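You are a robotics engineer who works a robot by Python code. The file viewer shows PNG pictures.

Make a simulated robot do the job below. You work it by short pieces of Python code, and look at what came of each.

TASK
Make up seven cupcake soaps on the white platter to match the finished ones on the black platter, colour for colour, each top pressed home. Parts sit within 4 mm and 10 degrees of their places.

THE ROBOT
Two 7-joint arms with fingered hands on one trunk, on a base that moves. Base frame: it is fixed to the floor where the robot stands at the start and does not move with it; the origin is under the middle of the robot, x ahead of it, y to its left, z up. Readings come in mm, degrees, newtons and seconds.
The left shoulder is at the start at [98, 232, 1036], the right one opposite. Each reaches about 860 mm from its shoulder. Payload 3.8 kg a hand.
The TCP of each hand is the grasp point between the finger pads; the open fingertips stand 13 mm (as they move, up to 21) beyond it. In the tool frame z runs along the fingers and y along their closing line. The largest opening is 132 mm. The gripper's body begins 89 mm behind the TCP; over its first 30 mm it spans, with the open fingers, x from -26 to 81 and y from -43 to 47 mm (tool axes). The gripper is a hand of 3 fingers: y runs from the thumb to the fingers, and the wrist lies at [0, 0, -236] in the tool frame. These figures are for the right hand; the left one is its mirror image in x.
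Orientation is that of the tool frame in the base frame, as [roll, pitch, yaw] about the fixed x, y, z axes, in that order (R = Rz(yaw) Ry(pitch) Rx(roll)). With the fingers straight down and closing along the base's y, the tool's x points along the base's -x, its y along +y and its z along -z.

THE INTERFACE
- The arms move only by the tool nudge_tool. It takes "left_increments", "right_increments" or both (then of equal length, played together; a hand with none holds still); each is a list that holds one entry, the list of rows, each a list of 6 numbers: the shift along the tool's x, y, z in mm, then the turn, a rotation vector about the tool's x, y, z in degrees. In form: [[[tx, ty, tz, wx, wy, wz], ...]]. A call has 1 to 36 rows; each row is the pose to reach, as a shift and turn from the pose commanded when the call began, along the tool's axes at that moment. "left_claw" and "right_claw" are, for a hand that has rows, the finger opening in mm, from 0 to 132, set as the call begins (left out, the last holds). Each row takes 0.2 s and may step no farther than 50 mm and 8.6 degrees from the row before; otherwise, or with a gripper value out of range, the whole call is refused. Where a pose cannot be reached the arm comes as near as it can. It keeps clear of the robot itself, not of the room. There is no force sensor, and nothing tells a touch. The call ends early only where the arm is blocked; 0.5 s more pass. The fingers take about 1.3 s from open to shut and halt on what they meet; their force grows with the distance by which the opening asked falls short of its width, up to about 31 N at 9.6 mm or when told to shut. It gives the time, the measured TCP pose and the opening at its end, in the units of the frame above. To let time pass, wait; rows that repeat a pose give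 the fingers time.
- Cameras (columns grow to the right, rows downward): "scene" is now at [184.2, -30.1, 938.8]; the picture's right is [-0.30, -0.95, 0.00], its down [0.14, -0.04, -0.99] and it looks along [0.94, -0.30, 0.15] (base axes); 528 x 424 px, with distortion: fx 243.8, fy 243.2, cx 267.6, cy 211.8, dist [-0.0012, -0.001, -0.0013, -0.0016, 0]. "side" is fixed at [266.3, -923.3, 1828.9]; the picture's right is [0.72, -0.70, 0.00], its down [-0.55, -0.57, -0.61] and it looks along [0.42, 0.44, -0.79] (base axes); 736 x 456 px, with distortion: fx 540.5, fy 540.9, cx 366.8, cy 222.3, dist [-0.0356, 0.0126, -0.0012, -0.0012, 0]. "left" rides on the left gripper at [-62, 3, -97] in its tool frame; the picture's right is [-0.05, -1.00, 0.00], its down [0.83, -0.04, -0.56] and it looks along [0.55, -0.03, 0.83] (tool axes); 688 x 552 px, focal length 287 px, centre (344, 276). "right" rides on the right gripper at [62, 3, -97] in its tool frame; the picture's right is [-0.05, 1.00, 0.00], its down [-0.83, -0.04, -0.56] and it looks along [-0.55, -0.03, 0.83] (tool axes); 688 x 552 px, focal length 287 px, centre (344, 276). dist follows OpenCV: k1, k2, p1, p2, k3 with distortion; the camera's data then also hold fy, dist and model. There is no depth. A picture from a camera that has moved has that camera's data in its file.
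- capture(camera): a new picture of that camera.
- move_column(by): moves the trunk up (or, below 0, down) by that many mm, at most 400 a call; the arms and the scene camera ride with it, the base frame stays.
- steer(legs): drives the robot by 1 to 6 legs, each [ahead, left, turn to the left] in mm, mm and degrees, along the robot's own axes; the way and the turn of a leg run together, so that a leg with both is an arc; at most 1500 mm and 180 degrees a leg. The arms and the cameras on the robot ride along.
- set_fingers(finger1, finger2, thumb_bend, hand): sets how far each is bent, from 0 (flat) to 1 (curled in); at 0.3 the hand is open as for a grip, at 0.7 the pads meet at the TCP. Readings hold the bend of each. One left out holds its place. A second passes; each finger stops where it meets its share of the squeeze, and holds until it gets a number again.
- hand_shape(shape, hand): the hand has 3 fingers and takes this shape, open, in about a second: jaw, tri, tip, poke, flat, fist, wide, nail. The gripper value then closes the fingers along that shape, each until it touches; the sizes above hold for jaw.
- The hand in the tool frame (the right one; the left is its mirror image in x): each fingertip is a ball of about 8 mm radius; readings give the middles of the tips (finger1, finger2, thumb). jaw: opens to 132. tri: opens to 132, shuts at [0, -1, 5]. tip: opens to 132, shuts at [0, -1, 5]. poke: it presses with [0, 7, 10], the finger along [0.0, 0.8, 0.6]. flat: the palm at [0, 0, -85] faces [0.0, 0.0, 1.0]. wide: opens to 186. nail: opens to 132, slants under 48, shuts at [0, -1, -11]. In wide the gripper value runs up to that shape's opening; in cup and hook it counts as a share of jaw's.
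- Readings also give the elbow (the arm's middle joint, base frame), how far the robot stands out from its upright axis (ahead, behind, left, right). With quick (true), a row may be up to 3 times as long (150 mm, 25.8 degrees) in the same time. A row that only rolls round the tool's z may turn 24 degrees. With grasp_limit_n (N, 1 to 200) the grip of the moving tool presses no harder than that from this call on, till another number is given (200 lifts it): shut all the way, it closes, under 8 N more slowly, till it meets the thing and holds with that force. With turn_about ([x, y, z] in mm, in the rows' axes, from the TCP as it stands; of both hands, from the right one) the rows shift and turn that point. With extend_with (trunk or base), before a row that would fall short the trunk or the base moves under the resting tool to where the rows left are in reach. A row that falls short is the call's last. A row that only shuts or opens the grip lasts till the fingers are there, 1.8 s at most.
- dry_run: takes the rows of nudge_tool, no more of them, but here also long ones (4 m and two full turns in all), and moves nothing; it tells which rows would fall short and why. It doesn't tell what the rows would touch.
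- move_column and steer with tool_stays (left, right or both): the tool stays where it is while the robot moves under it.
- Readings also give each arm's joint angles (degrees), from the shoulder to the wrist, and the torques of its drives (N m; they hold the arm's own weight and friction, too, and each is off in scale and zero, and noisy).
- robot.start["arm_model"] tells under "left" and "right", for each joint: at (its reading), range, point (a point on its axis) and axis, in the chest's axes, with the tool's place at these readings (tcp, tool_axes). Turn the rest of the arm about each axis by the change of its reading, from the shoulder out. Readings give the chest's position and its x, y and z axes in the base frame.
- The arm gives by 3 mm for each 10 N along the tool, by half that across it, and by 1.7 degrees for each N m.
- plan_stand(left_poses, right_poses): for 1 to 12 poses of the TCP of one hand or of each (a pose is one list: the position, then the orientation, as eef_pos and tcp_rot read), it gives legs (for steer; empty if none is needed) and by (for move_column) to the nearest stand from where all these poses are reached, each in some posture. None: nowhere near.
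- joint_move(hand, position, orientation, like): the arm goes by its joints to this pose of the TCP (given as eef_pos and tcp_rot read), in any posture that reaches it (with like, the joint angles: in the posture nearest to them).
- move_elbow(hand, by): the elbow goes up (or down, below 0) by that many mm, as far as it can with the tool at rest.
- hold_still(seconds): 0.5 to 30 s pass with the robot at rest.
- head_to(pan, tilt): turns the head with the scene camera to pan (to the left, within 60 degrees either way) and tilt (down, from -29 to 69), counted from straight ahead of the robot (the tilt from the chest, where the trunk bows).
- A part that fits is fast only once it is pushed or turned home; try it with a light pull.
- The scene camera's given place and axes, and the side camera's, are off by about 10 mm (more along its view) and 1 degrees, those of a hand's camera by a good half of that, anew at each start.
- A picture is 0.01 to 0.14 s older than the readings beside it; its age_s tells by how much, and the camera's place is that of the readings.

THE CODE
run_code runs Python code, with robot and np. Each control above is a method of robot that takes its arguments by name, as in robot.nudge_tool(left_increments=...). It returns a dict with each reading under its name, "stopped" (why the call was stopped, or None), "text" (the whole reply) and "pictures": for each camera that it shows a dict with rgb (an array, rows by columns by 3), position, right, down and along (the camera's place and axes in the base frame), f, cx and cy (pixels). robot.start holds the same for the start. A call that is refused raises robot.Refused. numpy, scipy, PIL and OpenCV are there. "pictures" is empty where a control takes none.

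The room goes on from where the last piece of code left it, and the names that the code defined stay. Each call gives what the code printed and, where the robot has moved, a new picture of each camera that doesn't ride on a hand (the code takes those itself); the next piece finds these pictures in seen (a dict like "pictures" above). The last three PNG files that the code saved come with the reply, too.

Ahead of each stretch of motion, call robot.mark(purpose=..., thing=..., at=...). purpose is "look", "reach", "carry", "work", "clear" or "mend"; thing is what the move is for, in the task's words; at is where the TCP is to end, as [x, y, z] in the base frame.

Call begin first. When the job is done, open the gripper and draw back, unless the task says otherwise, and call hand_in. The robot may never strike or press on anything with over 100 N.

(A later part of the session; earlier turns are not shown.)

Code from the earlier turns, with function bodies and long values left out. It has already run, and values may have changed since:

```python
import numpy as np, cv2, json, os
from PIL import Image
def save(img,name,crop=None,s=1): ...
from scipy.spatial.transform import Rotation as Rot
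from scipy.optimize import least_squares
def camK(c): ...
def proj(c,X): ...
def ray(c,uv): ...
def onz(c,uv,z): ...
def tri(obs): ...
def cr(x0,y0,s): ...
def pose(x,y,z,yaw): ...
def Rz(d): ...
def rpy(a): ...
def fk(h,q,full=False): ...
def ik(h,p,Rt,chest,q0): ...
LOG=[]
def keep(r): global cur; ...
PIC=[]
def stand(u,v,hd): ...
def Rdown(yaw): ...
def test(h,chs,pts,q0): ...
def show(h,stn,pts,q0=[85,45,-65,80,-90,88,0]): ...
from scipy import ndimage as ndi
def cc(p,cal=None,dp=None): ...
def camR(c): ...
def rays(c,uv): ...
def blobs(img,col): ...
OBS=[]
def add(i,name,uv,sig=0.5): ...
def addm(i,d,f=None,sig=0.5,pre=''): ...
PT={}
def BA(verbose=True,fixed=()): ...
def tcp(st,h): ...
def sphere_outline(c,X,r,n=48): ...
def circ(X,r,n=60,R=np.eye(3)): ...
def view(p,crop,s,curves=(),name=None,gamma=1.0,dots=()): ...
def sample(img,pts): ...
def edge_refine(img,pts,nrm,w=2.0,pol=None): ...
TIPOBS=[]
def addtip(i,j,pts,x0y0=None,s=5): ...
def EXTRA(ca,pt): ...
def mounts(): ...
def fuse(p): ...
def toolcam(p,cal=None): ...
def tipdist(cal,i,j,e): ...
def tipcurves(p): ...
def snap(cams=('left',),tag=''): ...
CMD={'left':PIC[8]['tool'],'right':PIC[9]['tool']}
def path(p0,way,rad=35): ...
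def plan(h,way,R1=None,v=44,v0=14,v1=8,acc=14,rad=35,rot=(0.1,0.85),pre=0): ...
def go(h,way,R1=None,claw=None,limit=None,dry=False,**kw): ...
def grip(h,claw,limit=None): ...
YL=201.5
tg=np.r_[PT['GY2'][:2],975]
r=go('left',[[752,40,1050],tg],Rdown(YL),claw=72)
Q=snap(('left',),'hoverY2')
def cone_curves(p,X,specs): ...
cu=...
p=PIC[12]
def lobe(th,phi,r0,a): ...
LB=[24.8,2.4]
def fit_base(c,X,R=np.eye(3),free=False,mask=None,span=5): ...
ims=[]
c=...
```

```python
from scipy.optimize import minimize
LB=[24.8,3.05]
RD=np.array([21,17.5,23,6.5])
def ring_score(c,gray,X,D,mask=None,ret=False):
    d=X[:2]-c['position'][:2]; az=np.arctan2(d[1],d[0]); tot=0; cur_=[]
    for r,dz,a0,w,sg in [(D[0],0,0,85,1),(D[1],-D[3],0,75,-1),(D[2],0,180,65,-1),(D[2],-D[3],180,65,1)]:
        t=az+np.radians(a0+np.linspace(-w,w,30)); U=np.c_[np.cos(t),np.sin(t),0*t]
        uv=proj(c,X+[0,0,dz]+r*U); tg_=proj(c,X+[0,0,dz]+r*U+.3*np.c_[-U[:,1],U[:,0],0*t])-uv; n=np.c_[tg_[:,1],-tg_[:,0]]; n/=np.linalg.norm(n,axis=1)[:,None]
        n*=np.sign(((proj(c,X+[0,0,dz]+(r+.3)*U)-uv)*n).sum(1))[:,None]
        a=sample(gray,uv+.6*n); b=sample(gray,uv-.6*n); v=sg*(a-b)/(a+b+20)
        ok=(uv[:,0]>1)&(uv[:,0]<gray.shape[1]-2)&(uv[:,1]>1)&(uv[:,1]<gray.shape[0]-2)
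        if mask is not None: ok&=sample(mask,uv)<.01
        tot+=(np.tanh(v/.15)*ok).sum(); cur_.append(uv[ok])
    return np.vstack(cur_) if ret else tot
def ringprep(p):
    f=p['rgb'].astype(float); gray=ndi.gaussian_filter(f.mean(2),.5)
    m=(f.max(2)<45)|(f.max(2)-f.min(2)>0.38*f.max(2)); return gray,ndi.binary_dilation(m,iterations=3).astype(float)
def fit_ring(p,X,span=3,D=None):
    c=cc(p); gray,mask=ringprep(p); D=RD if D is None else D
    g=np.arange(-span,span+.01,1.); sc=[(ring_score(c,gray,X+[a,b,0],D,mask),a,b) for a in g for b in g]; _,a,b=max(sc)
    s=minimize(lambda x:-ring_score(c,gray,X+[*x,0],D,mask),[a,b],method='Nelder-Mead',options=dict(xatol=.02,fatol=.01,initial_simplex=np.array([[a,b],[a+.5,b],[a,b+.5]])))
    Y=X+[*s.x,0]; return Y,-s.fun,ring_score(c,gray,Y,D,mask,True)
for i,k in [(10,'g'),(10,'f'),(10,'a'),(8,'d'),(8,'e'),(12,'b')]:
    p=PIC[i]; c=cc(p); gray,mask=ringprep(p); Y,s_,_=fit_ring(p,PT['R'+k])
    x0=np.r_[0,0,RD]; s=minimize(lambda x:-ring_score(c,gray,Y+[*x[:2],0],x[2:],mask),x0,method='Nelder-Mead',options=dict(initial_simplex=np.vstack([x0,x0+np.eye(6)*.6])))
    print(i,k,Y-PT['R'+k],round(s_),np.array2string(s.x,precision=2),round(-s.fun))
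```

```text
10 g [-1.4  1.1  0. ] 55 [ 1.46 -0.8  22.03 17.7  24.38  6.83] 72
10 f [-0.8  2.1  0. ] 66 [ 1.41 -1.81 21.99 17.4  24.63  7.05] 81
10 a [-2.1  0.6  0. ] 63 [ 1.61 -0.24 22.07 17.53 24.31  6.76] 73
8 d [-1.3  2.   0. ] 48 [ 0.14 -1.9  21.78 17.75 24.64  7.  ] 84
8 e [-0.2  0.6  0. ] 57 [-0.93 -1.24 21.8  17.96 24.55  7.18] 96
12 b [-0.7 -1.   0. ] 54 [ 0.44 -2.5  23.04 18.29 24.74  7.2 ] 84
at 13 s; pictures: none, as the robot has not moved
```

```python
RD=np.array([22,17.7,24.5,7.0])
def add_rings(i,keys='abcdefg',thr=38,sig=.35,show=None):
    global OBS
    p=PIC[i]; c=cc(p); cu=[]; o=[]
    for k in keys:
        q=proj(c,PT['R'+k])[0]
        if (PT['R'+k]-c['position'])@c['along']<30 or not(5<q[0]<p['rgb'].shape[1]-5 and 5<q[1]<p['rgb'].shape[0]-5): continue
        Y,s_,uv=fit_ring(p,PT['R'+k]); o.append((k,round(s_),np.round(Y-PT['R'+k],1)[:2].tolist()))
        if s_>thr:
            OBS=[b for b in OBS if not(b[0]==i and b[1]=='R'+k)]; add(i,'R'+k,proj(c,Y)[0],sig); cu.append(uv)
    print(i,o); return cu
for i in (0,3,5,8,9,10): add_rings(i)
cu=add_rings(12,'bg')
def EXTRA(ca,pt):
    r=[(tipdist(ca[PIC[i]['cam']],i,j,e)-8.05)/0.9/np.sqrt(len(e)/3) for i,j,e in TIPOBS]
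    r+=[(pt[n][:2]-pt['G'+n[1:]][:2])/.3 for n in pt if n[0]=='T' and 'G'+n[1:] in pt]
    return np.concatenate(r)
SP,SR=0.35,0.06
sd=BA()
for n in sorted(PT):
    if n[0] in 'RTG': print(n,PT[n],sd[n])
```

```text
0 [('a', 79, [0.8, 1.6]), ('b', 76, [-0.1, 1.5]), ('c', 77, [0.9, 1.6]), ('d', 79, [0.1, 1.6]), ('e', 77, [0.6, 1.2]), ('f', 76, [1.0, 1.9]), ('g', 79, [1.0, 1.5])]
3 [('a', 57, [2.1, 2.1]), ('b', 67, [1.1, 1.6]), ('c', 71, [2.1, 1.8]), ('d', 69, [1.5, 1.4]), ('e', 69, [2.1, 1.1]), ('f', 71, [2.0, 1.9]), ('g', 62, [2.2, 1.7])]
5 [('a', 67, [0.5, 1.7]), ('b', 66, [0.2, 1.0]), ('c', 69, [1.1, 1.5]), ('d', 66, [0.3, 1.3]), ('e', 62, [0.7, 1.0]), ('f', 65, [0.9, 1.5]), ('g', 69, [1.0, 1.4])]
8 [('a', 63, [-0.6, 0.6]), ('b', 46, [-1.1, 0.4]), ('c', 81, [-0.6, 0.3]), ('d', 83, [-1.1, 0.2]), ('e', 95, [-1.2, -0.6]), ('f', 88, [-1.5, 0.3]), ('g', 86, [-0.9, 0.3])]
9 [('a', 72, [0.7, 0.7]), ('b', 14, [-0.1, 0.5]), ('c', 70, [0.9, 0.7]), ('d', 52, [0.3, 0.7]), ('e', 37, [0.6, 0.4]), ('f', 61, [1.0, 0.8]), ('g', 72, [1.1, 0.6])]
10 [('a', 72, [-0.1, 0.3]), ('b', 65, [-0.8, 0.4]), ('c', 73, [0.6, 0.3]), ('d', 68, [0.5, -0.1]), ('e', 78, [0.9, -0.4]), ('f', 81, [0.5, 0.5]), ('g', 72, [0.3, 0.2])]
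12 [('b', 77, [-0.6, -3.5]), ('g', 73, [-3.2, -4.5])]
left [-5.05  1.53  0.47  0.46 -0.04 -0.21] +- [0.6  0.57 0.8  0.16 0.11 0.1 ]
right [-5.59  1.25 -9.43 -0.07 -0.16 -0.36] +- [0.62 0.45 0.84 0.09 0.09 0.09]
scene [-4.37  5.46  8.44 -0.51 -0.21  0.27] +- [1.03 0.94 0.87 0.11 0.12 0.1 ]
side [-2.57 -0.32 -5.16 -0.06  0.14 -0.24] +- [2.67 3.1  2.48 0.15 0.13 0.1 ]
0 side rms 0.18 worst Z2 0.6 dp [-0. -0. -0. -0.  0. -0.]
1 scene rms 0.30 worst Z1 0.7 dp [ 0.12  0.06 -0.02 -0.04 -0.03 -0.02]
3 right rms 0.33 worst E5 0.9 dp [-0.02 -0.19 -0.03  0.01  0.   -0.01]
5 right rms 0.18 worst Kd 0.3 dp [-0.    0.07  0.14 -0.01 -0.01  0.01]
6 scene rms 0.21 worst Kg 0.3 dp [ 0.02 -0.14  0.19  0.09 -0.01  0.01]
8 left rms 0.34 worst Z2 0.8 dp [-0.15  0.08  0.01 -0.01 -0.    0.01]
9 right rms 0.26 worst Z2 0.8 dp [-0.    0.13 -0.14 -0.01  0.    0.01]
10 scene rms 0.18 worst Kb 0.3 dp [-0.19  0.13 -0.14 -0.06  0.04  0.01]
12 left rms 0.15 worst Rg 0.3 dp [ 0.16 -0.05  0.07  0.02  0.01 -0.01]
GB1 [731.9 170.1 901.8] [0.8 0.8 0.9]
GB2 [898.1 173.5 901.8] [2.  2.4 0.9]
GO [1004.9  225.5  901.8] [2.3 2.7 0.9]
GP1 [936.8 279.6 901.8] [2.2 1.9 0.9]
GP2 [929.4  51.6 901.8] [1.9 1.6 0.9]
GY1 [741.2 243.7 901.8] [0.9 0.9 0.9]
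GY2 [755.1  83.1 901.8] [0.8 0.7 0.9]
Ra [ 707.9 -149.   881.7] [0.7 0.6 0.7]
Rb [ 776.8 -203.8  881.6] [0.7 0.6 0.7]
Rc [ 695.  -236.   881.7] [0.7 0.6 0.7]
Rd [ 763.7 -290.8  881.7] [0.8 0.6 0.7]
Re [ 681.8 -322.9  881.7] [0.8 0.6 0.7]
Rf [ 613.1 -268.1  881.7] [0.7 0.6 0.7]
Rg [ 626.1 -181.2  881.7] [0.7 0.6 0.7]
TB1 [731.8 170.1 892.9] [0.8 0.7 0.9]
TY1 [741.2 243.8 892.9] [0.8 0.9 0.9]
TY2 [754.9  83.2 892.8] [0.7 0.6 0.9]
at 13 s; pictures: none, as the robot has not moved
```

```python
def sync(h,p,a=.7,ar=.5):
    t,R=p['tool']; c0,R0_=CMD[h]
    CMD[h]=(c0+a*(t-c0),Rot.from_rotvec(ar*Rot.from_matrix(R@R0_.T).as_rotvec()).as_matrix()@R0_)
sync('left',PIC[12])
robot.mark(purpose='reach',thing='yellow base',at=[755.,83.2,892.])
r=go('left',[[755,83.2,892]],Rdown(YL))
Q0=snap(('left',),'atY2')
r=grip('left',0,12)
Q=snap(('left',),'gripY2')
ims=[view(q['left'],(200,150,500,400),2.5,tipcurves(q['left']),gamma=.8) for q in (Q0,Q)]
Image.fromarray(np.hstack(ims)).save('a.png')
for q in (Q0,Q):
    f=fit_base(toolcam(q['left']),[0,0,-1],free=True); print({k:np.round(v,2).tolist() for k,v in f.items() if k!='uv'},q['left']['tool'][0])
```

```text
left 5 rows t 14.7 pos [755.7  77.8 901.8] err [ 0.7 -5.4  9.8] rot err [-2.26 -1.09 -0.6 ] open 73.8
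grip t 18.9 open 29.5 tips [[-11.2, -0.3, 3.2], [12.4, -4.6, 1.5], [0.0, -43.9, 3.0]] err [ 0.5 -7.3 11. ]
{'X': [4.28, 4.9, -1.0], 'phi': 18.43, 'r0': 25.29, 'a': 3.1, 'mad': 0.59, 'n': 59} [754.7  77.6 902.4]
{'X': [-4.15, -1.26, -1.0], 'phi': 2.89, 'r0': 24.25, 'a': 3.79, 'mad': 0.48, 'n': 59} [755.7  76.  902.6]
at 19 s; pictures: scene, side, a.png
```

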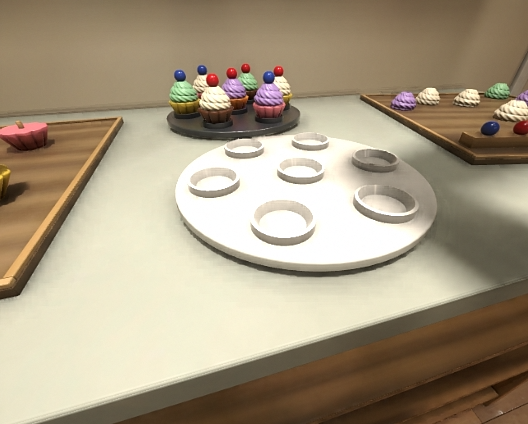

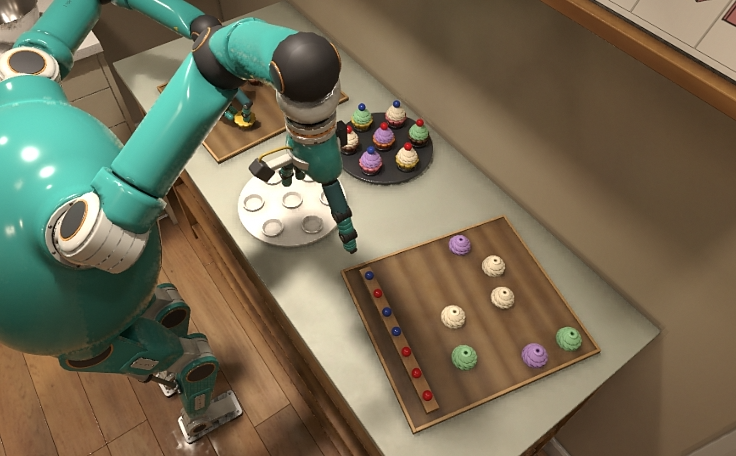

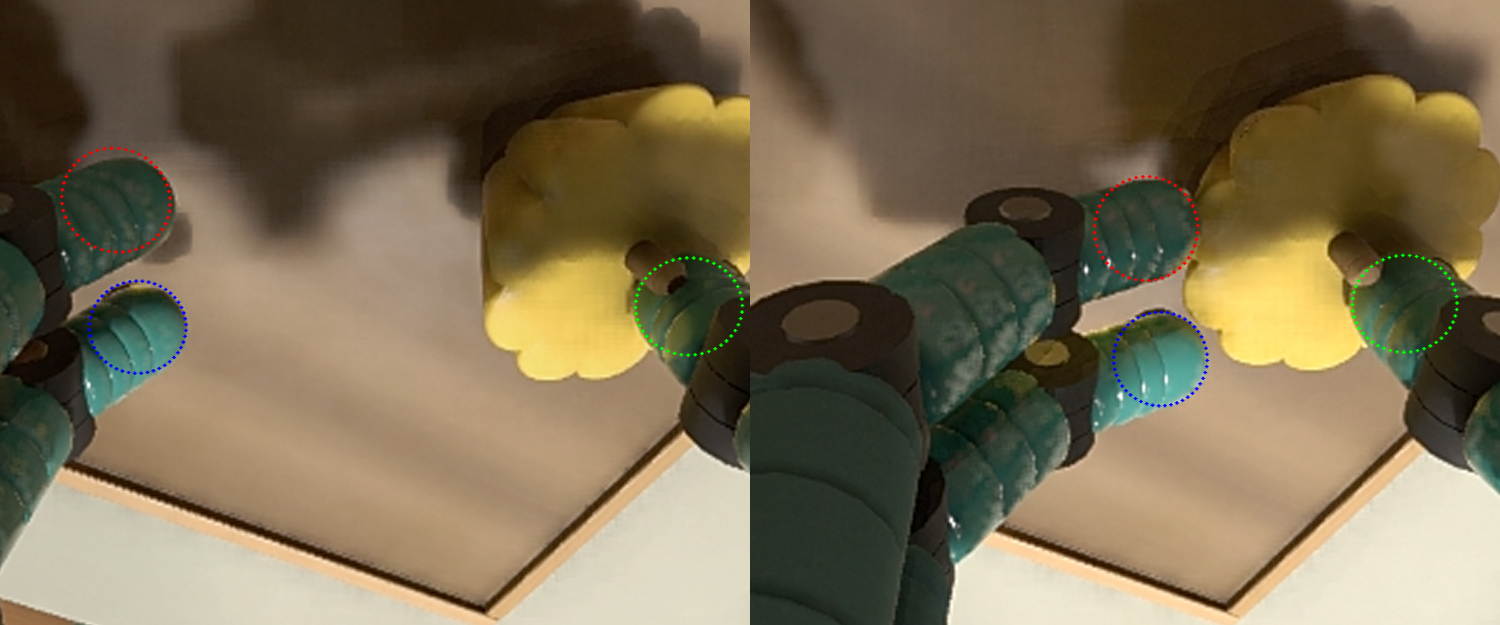

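```python
for l in LOG[-3:]:
    print({k:l[k] for k in l if k.startswith('left') or k in('time_s','chest position','robot x, y, heading','stopped')})
print(r['text'])
CMDs=CMD['left']; print(CMDs[0],Rot.from_matrix(CMDs[1]).as_euler('xyz',degrees=True))
for i in (13,14):
    p=PIC[i]; c=cc(p); 
    X=onz(c,(462,242),893); f=fit_base(c,X,free=True,span=7); print(i,{k:np.round(v,2).tolist() for k,v in f.items() if k!='uv'})
p=PIC[13]; c=cc(p)
view(p,(0,0,688,552),1.6,[proj(c,circ(PT[n],27.8)) for n in('TY2','TB1','TY1')],'a.png',gamma=.8)
view(dict(rgb=seen['side']['rgb']),(170,60,320,160),7,[proj(cc(PIC[0]),circ(PT[n],27.8)) for n in('TY2','TB1','TY1')],'b.png')
```

```text
{'stopped': None, 'time_s': 13.3, 'left_eef_pos': [754.8, 81.9, 974.3], 'left_tcp_rot': [-180.0, 0.2, -158.7], 'left_opening': 71.5, 'left_shape': 'jaw', 'left_bend': [0.49, 0.49, 0.48], 'left_fingertips': [[-12.3, 43.3, 6.0], [11.3, 42.6, 5.7], [-0.2, -45.5, 3.4]], 'left_joint angles': [101.9, 74.5, -74.1, 116.8, -79.5, 87.2, 5.3], 'left_joint torques': [13.24, 3.97, 6.26, -0.43, -0.13, -0.04, 0.01], 'left_elbow': [644.2, 357.6, 1221.8], "left joints allow a turn about the tool's z of": [170.0, -170.0], 'robot x, y, heading': [299.2, -53.9, -9.0], 'chest position': [311.0, -61.3, 1148.0]}
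{'stopped': None, 'time_s': 14.7, 'left_eef_pos': [755.7, 77.8, 901.8], 'left_tcp_rot': [-177.5, 0.2, -159.1], 'left_opening': 73.8, 'left_shape': 'jaw', 'left_bend': [0.49, 0.49, 0.48], 'left_fingertips': [[-12.3, 43.3, 6.0], [11.3, 42.6, 5.7], [-0.1, -49.4, 2.5]], 'left_joint angles': [93.1, 73.0, -76.6, 118.4, -88.8, 78.2, 6.2], 'left_joint torques': [3.87, 4.21, -0.91, -0.19, -0.34, 1.46, 0.02], 'left_elbow': [649.6, 362.2, 1183.0], "left joints allow a turn about the tool's z of": [170.0, -160.0], 'robot x, y, heading': [299.2, -53.9, -9.0], 'chest position': [309.2, -60.1, 1147.7]}
{'stopped': None, 'time_s': 18.9, 'left_eef_pos': [755.5, 75.9, 903.0], 'left_tcp_rot': [-177.3, 0.2, -159.0], 'left_opening': 29.5, 'left_shape': 'jaw', 'left_bend': [0.73, 0.75, 0.48], 'left_fingertips': [[-11.2, -0.3, 3.2], [12.4, -4.6, 1.5], [0.0, -43.9, 3.0]], 'left_joint angles': [93.2, 72.9, -76.4, 118.3, -88.7, 78.1, 6.2], 'left_joint torques': [2.95, 5.04, -2.16, -0.33, -0.3, 2.26, 0.07], 'left_elbow': [648.1, 365.7, 1185.2], "left joints allow a turn about the tool's z of": [170.0, -160.0], 'robot x, y, heading': [299.2, -53.9, -9.0], 'chest position': [309.2, -60.4, 1147.6]}
time_s: 18.9
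left_eef_pos: [755.5, 75.9, 903.0]
left_tcp_rot: [-177.3, 0.2, -159.0]
left_opening: 29.5
left_shape: jaw
left_bend: [0.73, 0.75, 0.48]
left_fingertips: [[-11.2, -0.3, 3.2], [12.4, -4.6, 1.5], [0.0, -43.9, 3.0]]
left_joint angles: [93.2, 72.9, -76.4, 118.3, -88.7, 78.1, 6.2]
left_joint torques: [2.95, 5.04, -2.16, -0.33, -0.3, 2.26, 0.07]
left_elbow: [648.1, 365.7, 1185.2]
right_eef_pos: [548.6, -537.9, 1245.5]
right_tcp_rot: [179.7, 0.1, 171.1]
right_opening: 131.8
right_shape: jaw
right_bend: [0.3, 0.3, 0.3]
right_fingertips: [[11.8, 74.0, 4.2], [-12.3, 74.5, 5.7], [-0.1, -74.8, 3.6]]
right_joint angles: [138.1, 14.4, 76.8, 96.4, 54.3, 115.6, -5.9]
right_joint torques: [11.63, 0.84, -4.55, -2.35, -0.06, 0.02, 0.0]
right_elbow: [592.4, -280.6, 1337.5]
left joints allow a turn about the tool's z of: [170.0, -160.0]
trunk travel left (down, up): [-445.0, 36.0]
robot x, y, heading: [299.2, -53.9, -9.0]
stands out: [507.0, 280.0, 538.0, 521.0]
chest position: [309.2, -60.4, 1147.6]
chest axes: [[0.9468, -0.1487, -0.2856], [0.1554, 0.9878, 0.0009], [0.282, -0.0452, 0.9584]]
head pan, tilt: [-14.9, 35.0]
[755.   83.2 892. ] [-180.     0.  -158.5]
13 {'X': [774.61, 42.17, 893.0], 'phi': 9.76, 'r0': 25.82, 'a': 1.85, 'mad': 0.54, 'n': 49}
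14 {'X': [776.66, 40.1, 893.0], 'phi': 2.93, 'r0': 25.14, 'a': 2.99, 'mad': 0.55, 'n': 53}
at 19 s; pictures: a.png, b.png
```

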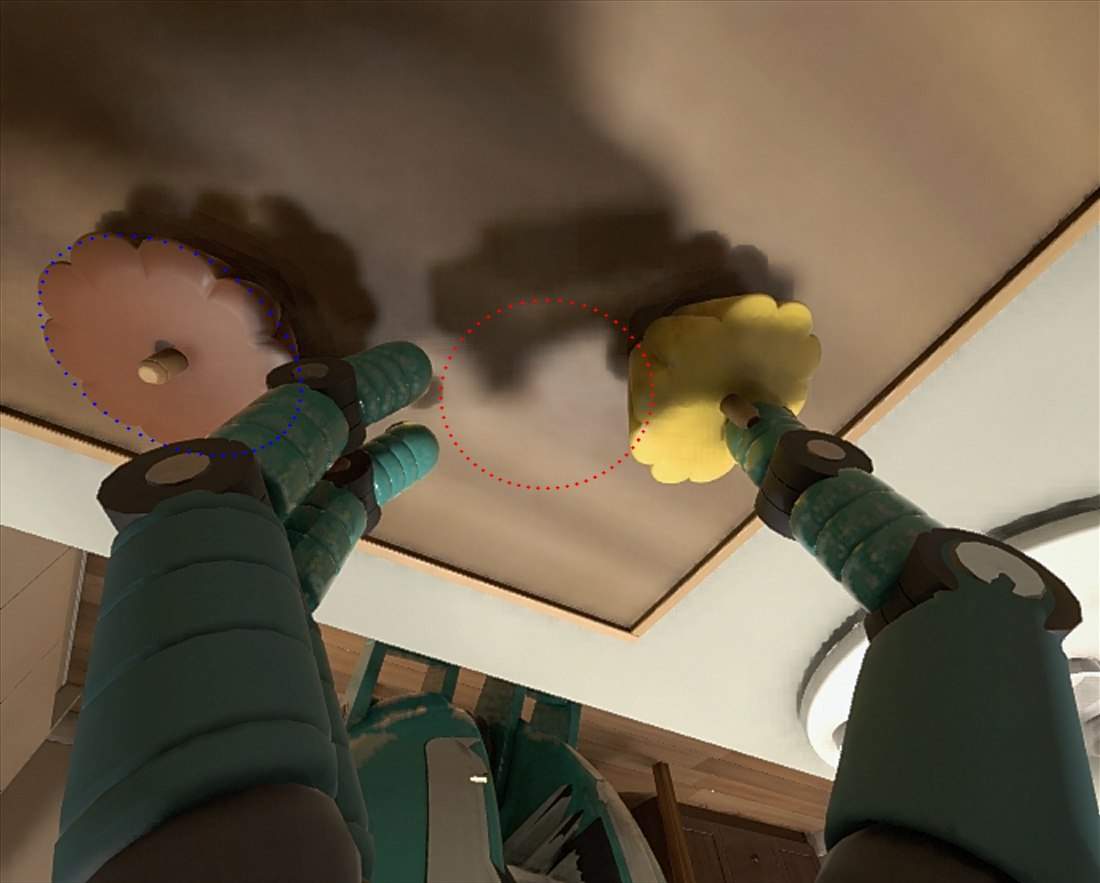

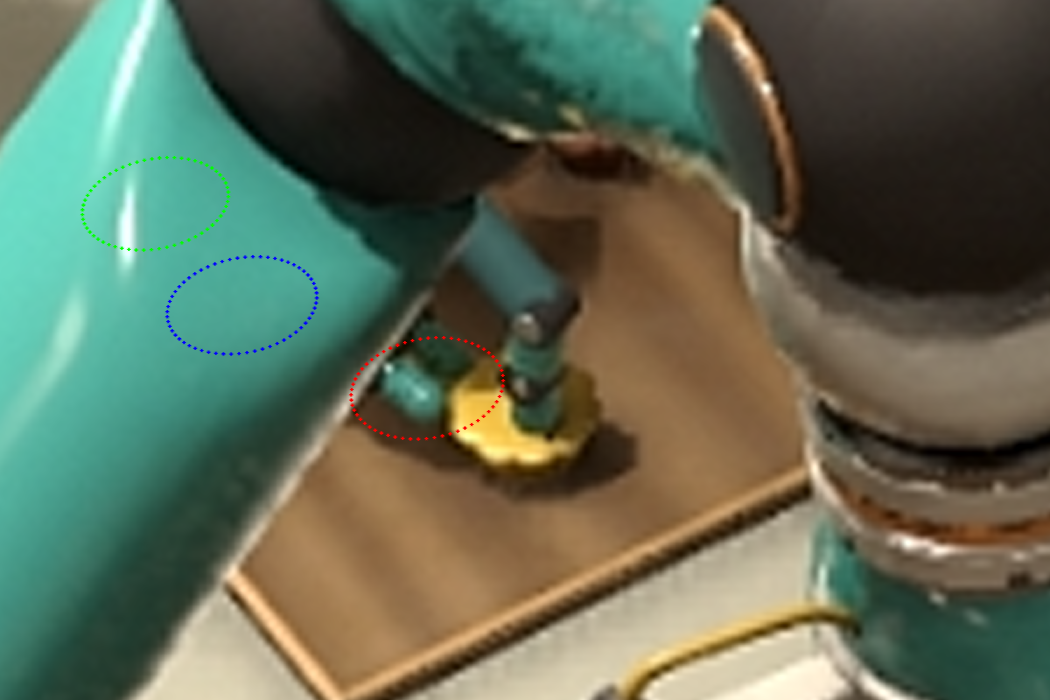

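```python
robot.mark(purpose='mend',thing='yellow base',at=[776.,41.,940.])
r=go('left',[[755,83.2,935],[776,41,940]],Rdown(YL),claw=74,rad=15,v0=12,acc=8)
Q=snap(('left',),'hoverY2b'); p=Q['left']; c=cc(p)
f=fit_base(c,[776,41,892.8],free=True,span=8); print({k:np.round(v,2).tolist() for k,v in f.items() if k!='uv'})
view(p,(0,0,688,552),1.6,[f['uv']]+[proj(c,circ(PT[n],27.8)) for n in('TB1','TY1')],'a.png',gamma=.8)
print(r['left_fingertips'],r['left_joint torques'])
```

```text
left 6 rows t 21.2 pos [775.8  39.1 940.7] err [-0.2 -1.9  0.7] rot err [-0.13  0.06  0.  ] open 74.6
{'X': [782.26, 39.85, 892.8], 'phi': 24.2, 'r0': 25.2, 'a': 2.76, 'mad': 0.54, 'n': 64}
[[-12.4, 45.5, 4.8], [12.7, 44.5, 5.0], [0.1, -46.2, 4.4]] [14.49, 3.87, 6.27, -0.39, -0.11, -0.04, -0.05]
at 21 s; pictures: scene, side, a.png
```

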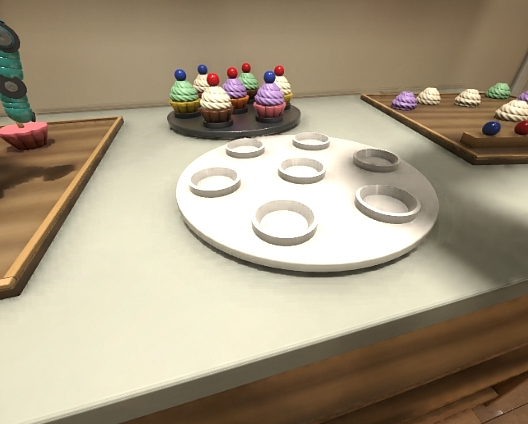

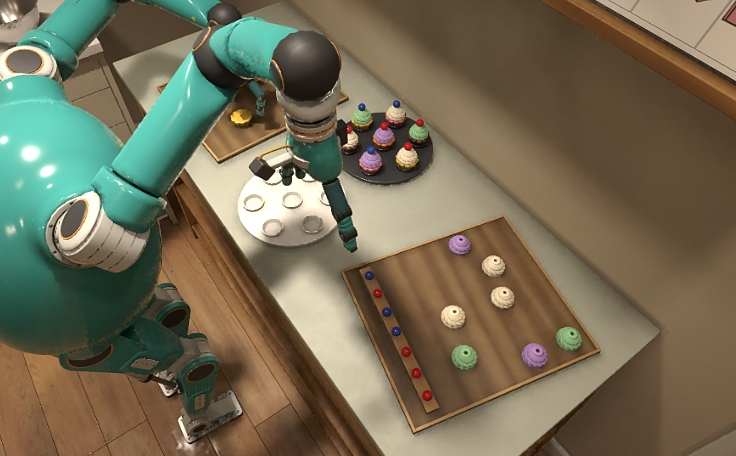

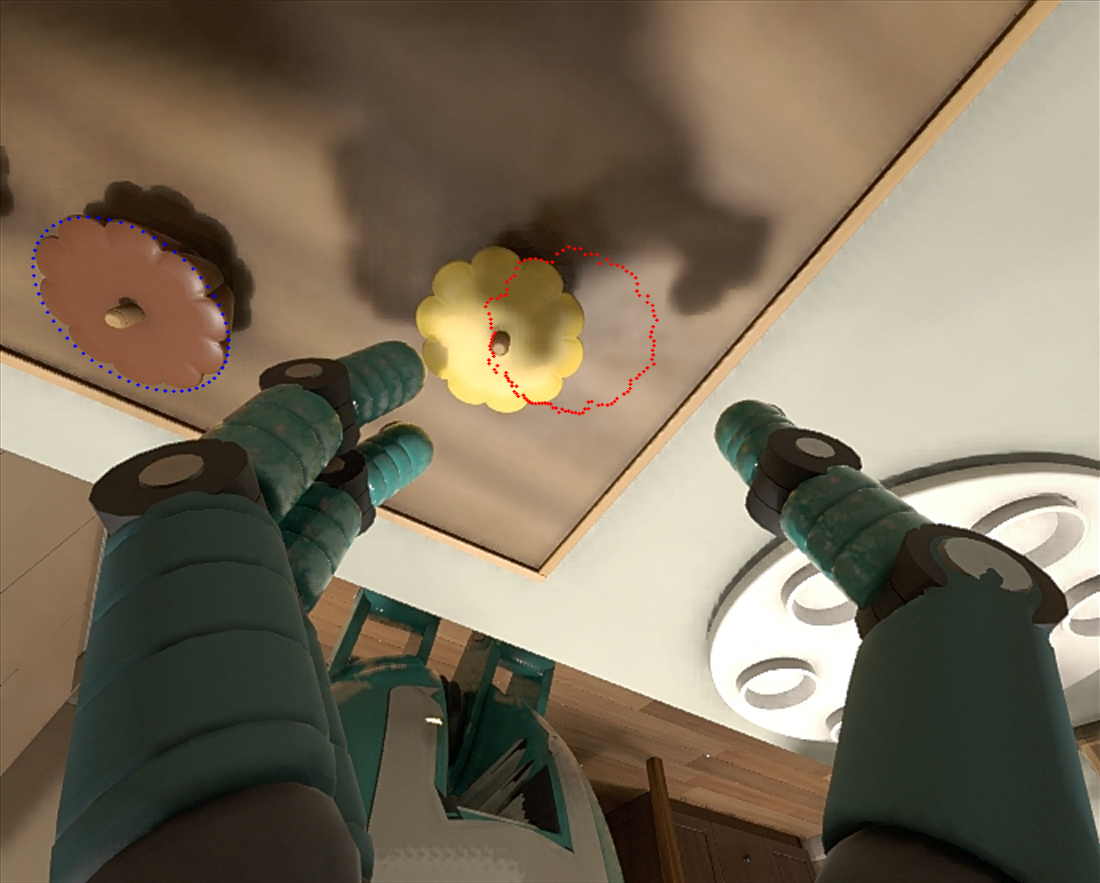

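```python
f=fit_base(c,onz(c,(312,205),892.8),free=True,span=4); print({k:np.round(v,2).tolist() for k,v in f.items() if k!='uv'})
g=fit_base(c,PT['TB1'],free=True,span=3); print({k:np.round(v,2).tolist() for k,v in g.items() if k!='uv'})
add(p['id'],'TB1',proj(c,g['X'])[0],.4); cu=add_rings(p['id'],'abg')
assert f['n']>95
sync('left',p); X=f['X']
robot.mark(purpose='mend',thing='yellow base',at=[float(X[0]),float(X[1]),892.])
r=go('left',[[X[0],X[1],925],[X[0],X[1],892]],Rdown(YL),rad=12,v0=10,acc=6,v1=7)
Q0=snap(('left',),'atY2'); p=Q0['left']
f=fit_base(toolcam(p),[0,0,-1],free=True); print({k:np.round(v,2).tolist() for k,v in f.items() if k!='uv'},p['tool'][0])
view(p,(200,150,500,400),3,tipcurves(p)+[f['uv']],'a.png',gamma=.8)
```

```text
{'X': [772.9, 60.85, 892.8], 'phi': 25.58, 'r0': 24.9, 'a': 3.18, 'mad': 0.15, 'n': 115}
{'X': [732.62, 169.82, 892.88], 'phi': 35.73, 'r0': 24.85, 'a': 3.05, 'mad': 0.19, 'n': 106}
15 [('a', 51, [0.4, -1.2]), ('b', 50, [0.9, -1.5]), ('g', 94, [-0.4, -1.9])]
left 5 rows t 23.1 pos [773.3  61.1 891.9] err [ 0.4  0.2 -0.1] rot err [-0.13  0.06  0.  ] open 74.6
{'X': [1.4, -0.6, -1.0], 'phi': 32.04, 'r0': 25.24, 'a': 3.11, 'mad': 0.14, 'n': 115} [773.8  60.7 891.5]
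at 23 s; pictures: scene, side, a.png
```

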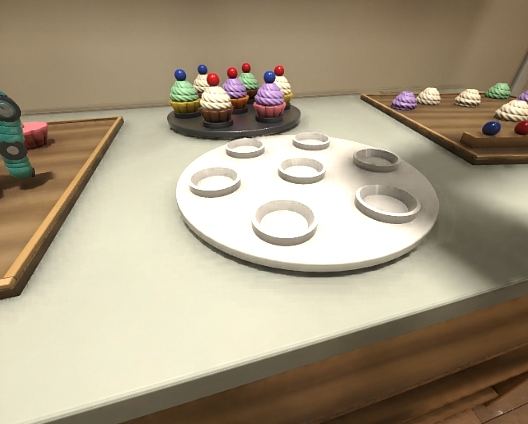

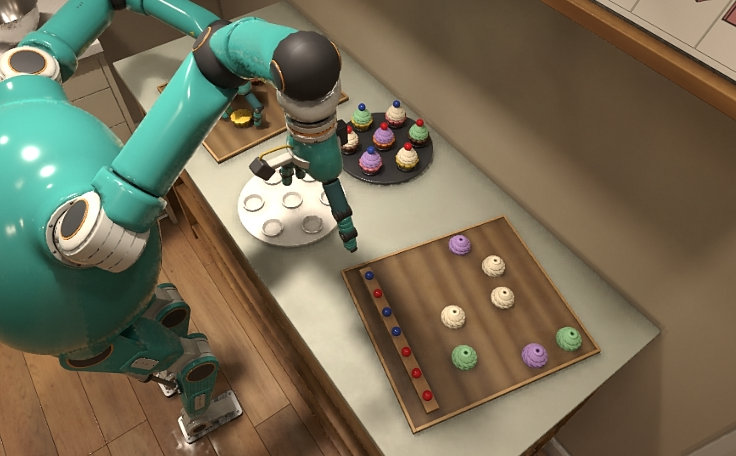

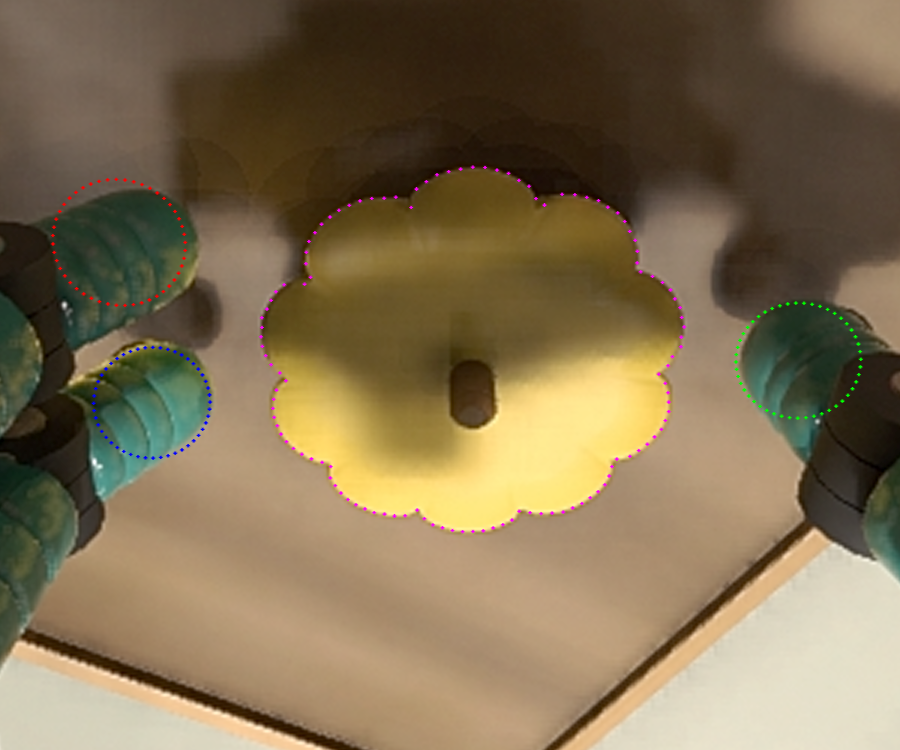

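```python
add(p['id'],'TY2b',proj(toolcam(p),f['X'])[0],.4); add(15,'TY2b',proj(c,X)[0],.4)
r=grip('left',0,12)
p=snap(('left',),'gripY2')['left']
def inhand_base(p,z0=-2):
    c=toolcam(p); m=lambda th:(np.abs(np.degrees(th)-90)>35)&(np.abs(np.degrees(th)-270)>14)
    f=fit_base(c,[0,0,z0],free=True,mask=m); f=fit_base(c,f['X'],free=True,mask=m,span=1)
    k=27.95/(f['r0']+f['a']); f['Xs']=c['position']+(f['X']-c['position'])*k
    print('inhand',{k:np.round(v,2).tolist() for k,v in f.items() if k!='uv'}); return f
f=inhand_base(p)
view(p,(200,150,500,400),3,tipcurves(p)+[f['uv']],'a.png',gamma=.8)
```

```text
grip t 24.8 open 41.7 tips [[-12.0, 28.8, 5.5], [11.5, 28.6, 4.7], [-0.3, -29.6, 4.4]] err [ 0.5  0.3 -0.3]
inhand {'X': [1.68, -0.7, -2.0], 'phi': 32.99, 'r0': 25.54, 'a': 2.82, 'mad': 0.29, 'n': 68, 'Xs': [0.79, -0.58, -3.37]}
at 25 s; pictures: scene, side, a.png
```

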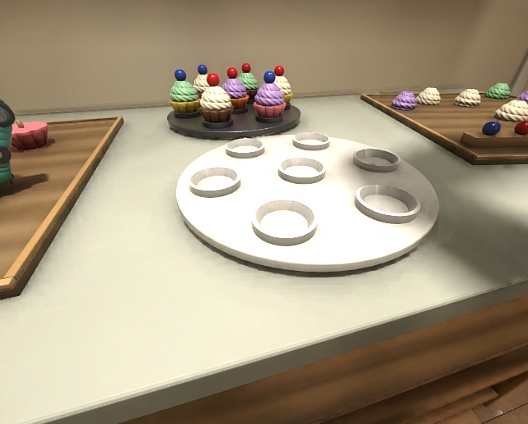

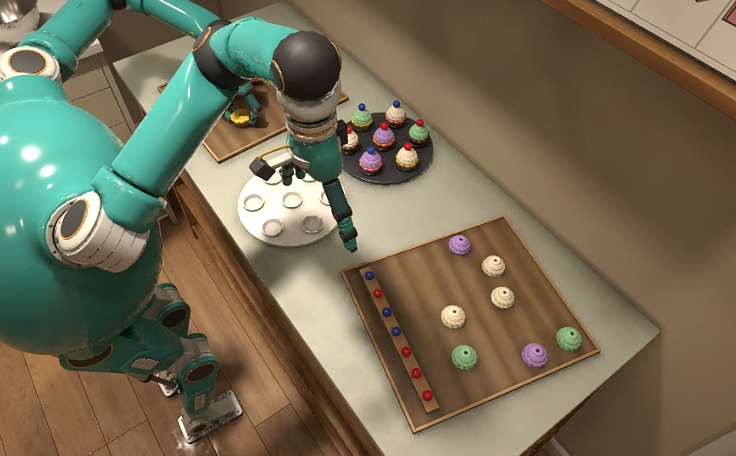

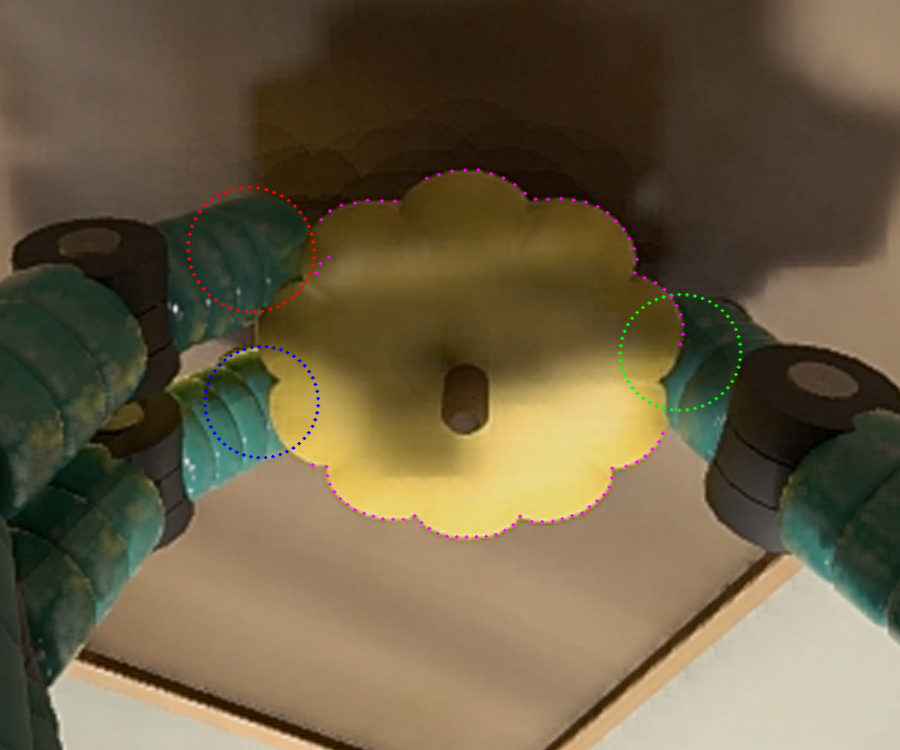

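```python
def carry_base(k,off,yaw=YL,zt=955,zh=915,via=None):
    R1=Rdown(yaw); tg=PT['R'+k]-R1@np.r_[off[:2],0]; p0=CMD['left'][0]
    r=go('left',[[p0[0],p0[1],zt]]+(via or [])+[[tg[0],tg[1],zt],[tg[0],tg[1],zh]],R1,rad=25,v0=10,v1=8,acc=12,rot=(.15,.8))
    return r
robot.mark(purpose='carry',thing='yellow base',at=[float(PT['Re'][0]),float(PT['Re'][1]),897.])
r=carry_base('e',f['Xs'])
Q=snap(('left','scene'),'hover_e'); p=Q['left']
f=inhand_base(p,-3)
cu=add_rings(p['id'],'abcdfg'); cu2=add_rings(Q['scene']['id'],'abcdfg')
view(p,(0,0,688,552),1.6,cu+[f['uv']],'a.png')
t,R=p['tool']; T=t+R@f['Xs']; cs=cc(Q['scene']); print(T)
view(Q['scene'],(310,70,450,190),8,[proj(cs,circ(T,27.9)),proj(cs,circ(T-[0,0,23.5],17.5)),proj(cs,circ(PT['Re'],22))],'b.png',gamma=.7)
```

```text
left 14 rows t 28.1 pos [ 682.4 -320.8  914.2] err [ 0.1  1.3 -0.8] rot err [-0.13  0.06  0.  ] open 40.3
inhand {'X': [2.3, -1.44, -3.0], 'phi': 33.25, 'r0': 25.42, 'a': 2.7, 'mad': 0.23, 'n': 63, 'Xs': [1.92, -1.39, -3.57]}
18 [('c', 60, [1.7, -1.7]), ('f', 6, [3.6, 2.2]), ('g', 79, [2.3, -1.8])]
19 [('a', 62, [0.9, -0.4]), ('b', 46, [0.4, -1.0]), ('c', 61, [0.6, -0.3]), ('d', 74, [1.6, -1.1]), ('f', 79, [0.6, -0.6]), ('g', 73, [0.5, -0.4])]
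[ 681.2 -323.5  918.3]
at 28 s; pictures: scene, side, a.png, b.png
```

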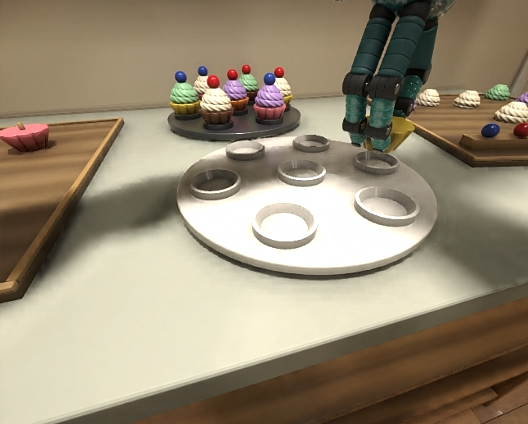

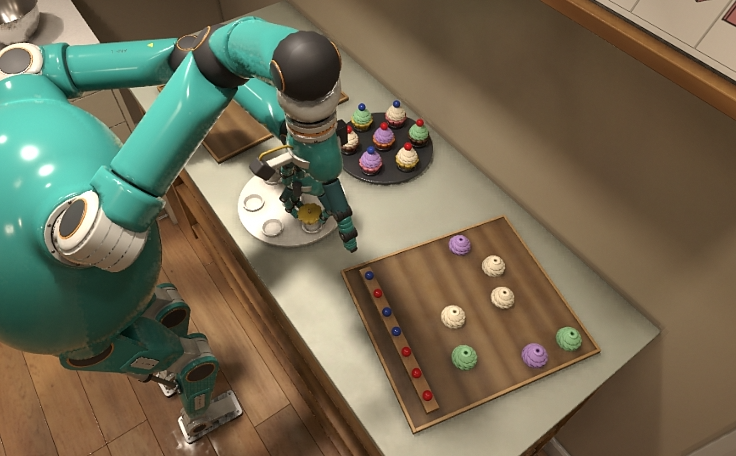

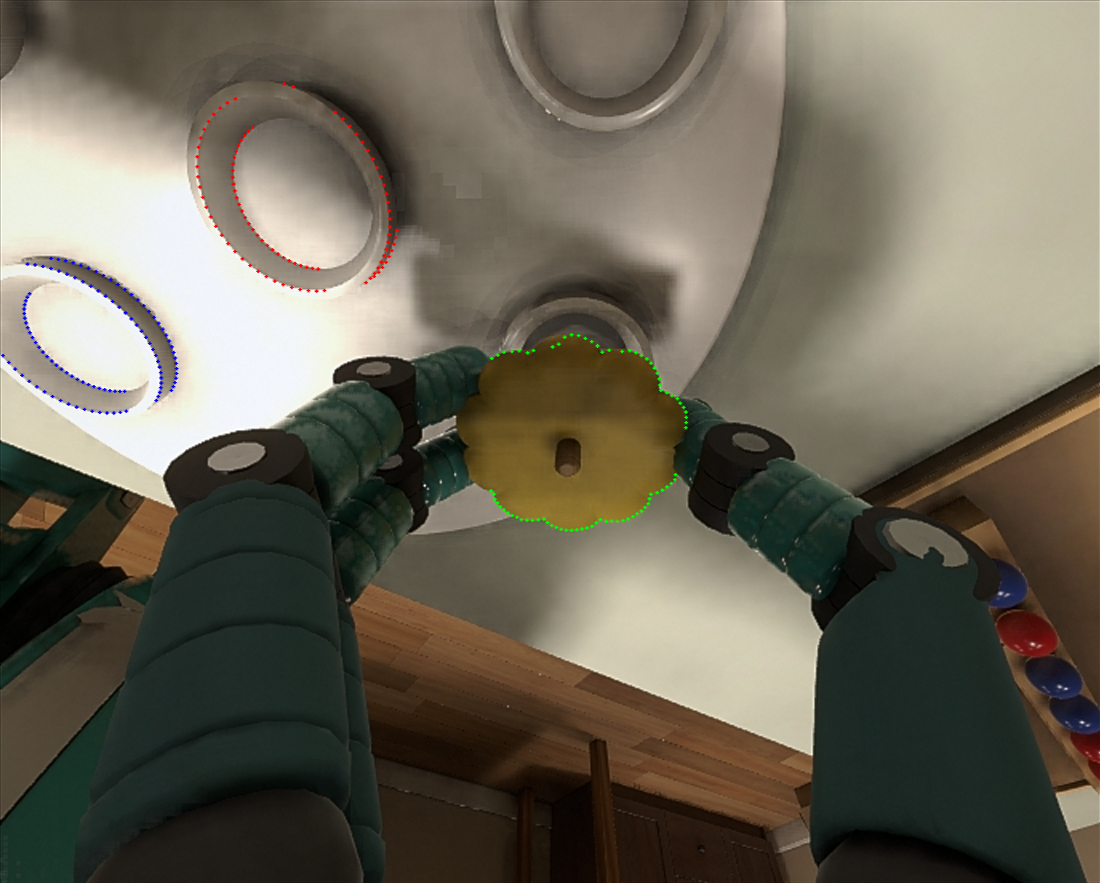

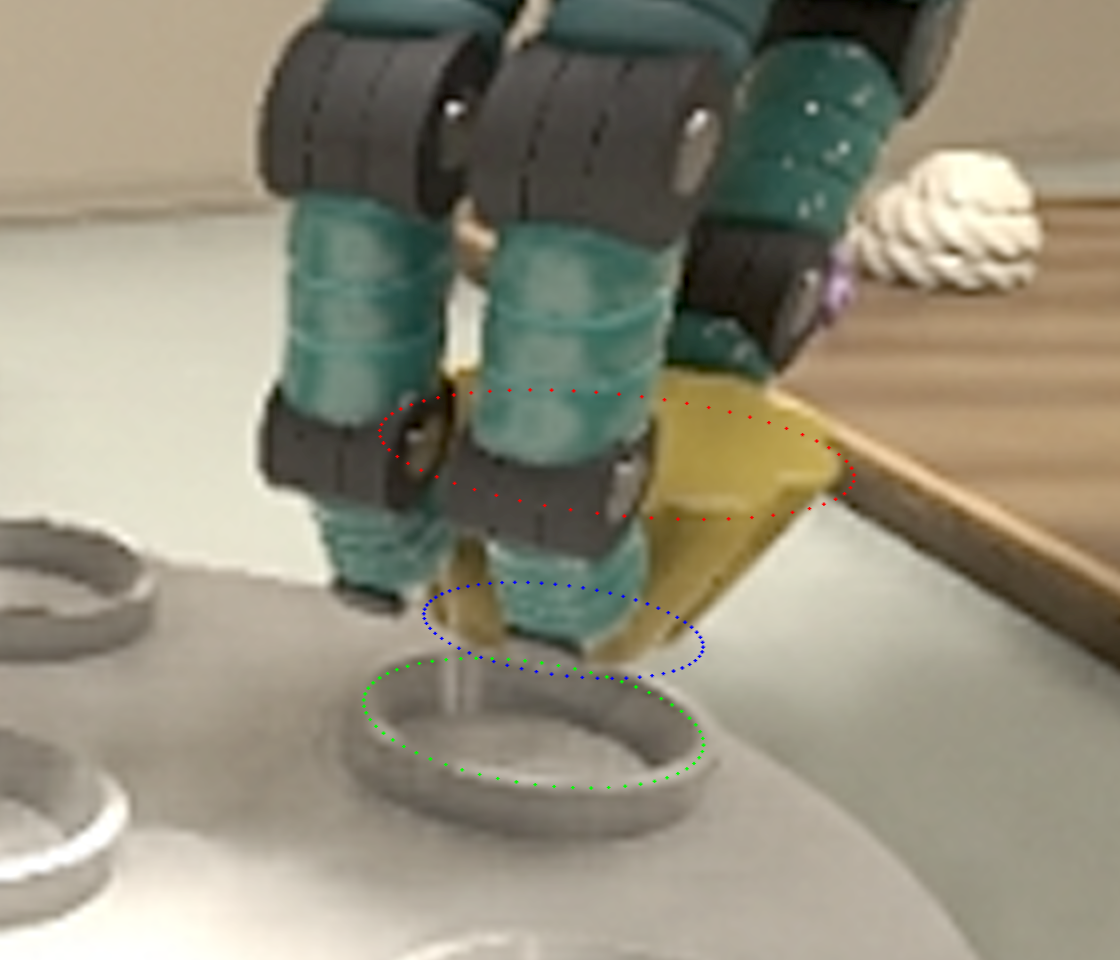

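```python
sd=BA()
for n in sorted(PT):
    if n[0] in 'RTG': print(n,PT[n],sd[n])
p=PIC[18]; f=inhand_base(p,-3); c=cc(p)
t,R=p['tool']; T=t+R@f['Xs']; print('base top',T,'seat',PT['Re'])
view(p,(280,160,440,340),5,[proj(c,circ(PT['Re'],22)),proj(c,circ(PT['Re'],24.5)),proj(c,circ(T,3)),proj(c,circ(T+[0,0,9],2.2)),proj(c,circ(T-[0,0,23],17.5))],'a.png',gamma=.6)
```

```text
left [-5.18  2.02  0.35  0.76 -0.04 -0.28] +- [0.54 0.48 0.67 0.11 0.09 0.07]
right [-5.64  1.31 -9.12 -0.11 -0.2  -0.34] +- [0.61 0.46 0.78 0.08 0.08 0.08]
scene [-4.77  5.46  9.28 -0.53 -0.18  0.29] +- [0.84 0.81 0.75 0.1  0.11 0.09]
side [-1.65  0.22 -5.97 -0.03  0.16 -0.23] +- [2.57 3.06 2.42 0.15 0.12 0.1 ]
0 side rms 0.19 worst Z2 0.6 dp [-0.  0. -0. -0.  0. -0.]
1 scene rms 0.29 worst Z1 0.6 dp [ 0.14  0.08 -0.07 -0.05 -0.01 -0.01]
3 right rms 0.33 worst E5 0.9 dp [-0.04 -0.2   0.01  0.02 -0.   -0.01]
5 right rms 0.19 worst Kd 0.4 dp [-0.    0.07  0.15 -0.   -0.01  0.01]
6 scene rms 0.21 worst Kg 0.3 dp [ 0.04 -0.14  0.13  0.08 -0.    0.01]
8 left rms 0.30 worst Z2 0.7 dp [ 0.03  0.14 -0.07 -0.02  0.02  0.02]
9 right rms 0.27 worst Z2 0.8 dp [-0.06  0.26 -0.15 -0.03 -0.    0.01]
10 scene rms 0.17 worst Kb 0.3 dp [-0.19  0.02  0.04 -0.02  0.04  0.01]
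12 left rms 0.12 worst Rg 0.2 dp [ 0.68 -0.17 -0.03  0.01  0.06  0.  ]
15 left rms 0.18 worst TY2b 0.3 dp [ 0.15  0.12  0.35  0.01 -0.03 -0.01]
16 left rms 0.26 worst TY2b 0.3 dp [-0.56 -0.22  0.01  0.01 -0.03 -0.  ]
18 left rms 0.11 worst Rc 0.1 dp [-0.37  0.11 -0.16 -0.   -0.02 -0.02]
19 scene rms 0.20 worst Rb 0.4 dp [-0.03  0.1  -0.08 -0.02 -0.03 -0.01]
GB1 [732.8 169.8 902. ] [0.7 0.7 0.9]
GB2 [899.3 173.  902. ] [1.9 2.4 0.9]
GO [1006.3  225.1  902. ] [2.2 2.7 0.9]
GP1 [938.1 279.3 902. ] [2.1 1.8 0.9]
GP2 [930.6  51.2 902. ] [1.8 1.6 0.9]
GY1 [742.  243.4 902. ] [0.8 0.8 0.9]
GY2 [756.1  83.  902. ] [0.7 0.6 0.9]
Ra [ 709.2 -149.2  881.1] [0.5 0.5 0.6]
Rb [ 778.1 -204.3  881.1] [0.5 0.6 0.6]
Rc [ 696.3 -236.4  881. ] [0.5 0.5 0.6]
Rd [ 765.1 -291.2  881.1] [0.6 0.5 0.6]
Re [ 683.  -323.4  881.1] [0.6 0.5 0.6]
Rf [ 614.2 -268.5  881.1] [0.5 0.5 0.6]
Rg [ 627.4 -181.3  881. ] [0.5 0.5 0.6]
TB1 [732.8 169.7 893.3] [0.7 0.7 0.8]
TY1 [741.9 243.5 893.3] [0.7 0.8 0.8]
TY2 [755.9  83.1 893.3] [0.6 0.6 0.8]
TY2b [773.2  60.9 893.3] [0.6 0.6 0.8]
inhand {'X': [2.05, -1.06, -3.0], 'phi': 32.35, 'r0': 25.41, 'a': 2.68, 'mad': 0.31, 'n': 65, 'Xs': [1.75, -1.01, -3.46]}
base top [ 681.3 -323.1  918.1] seat [ 683.  -323.4  881.1]
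at 28 s; pictures: a.png
```

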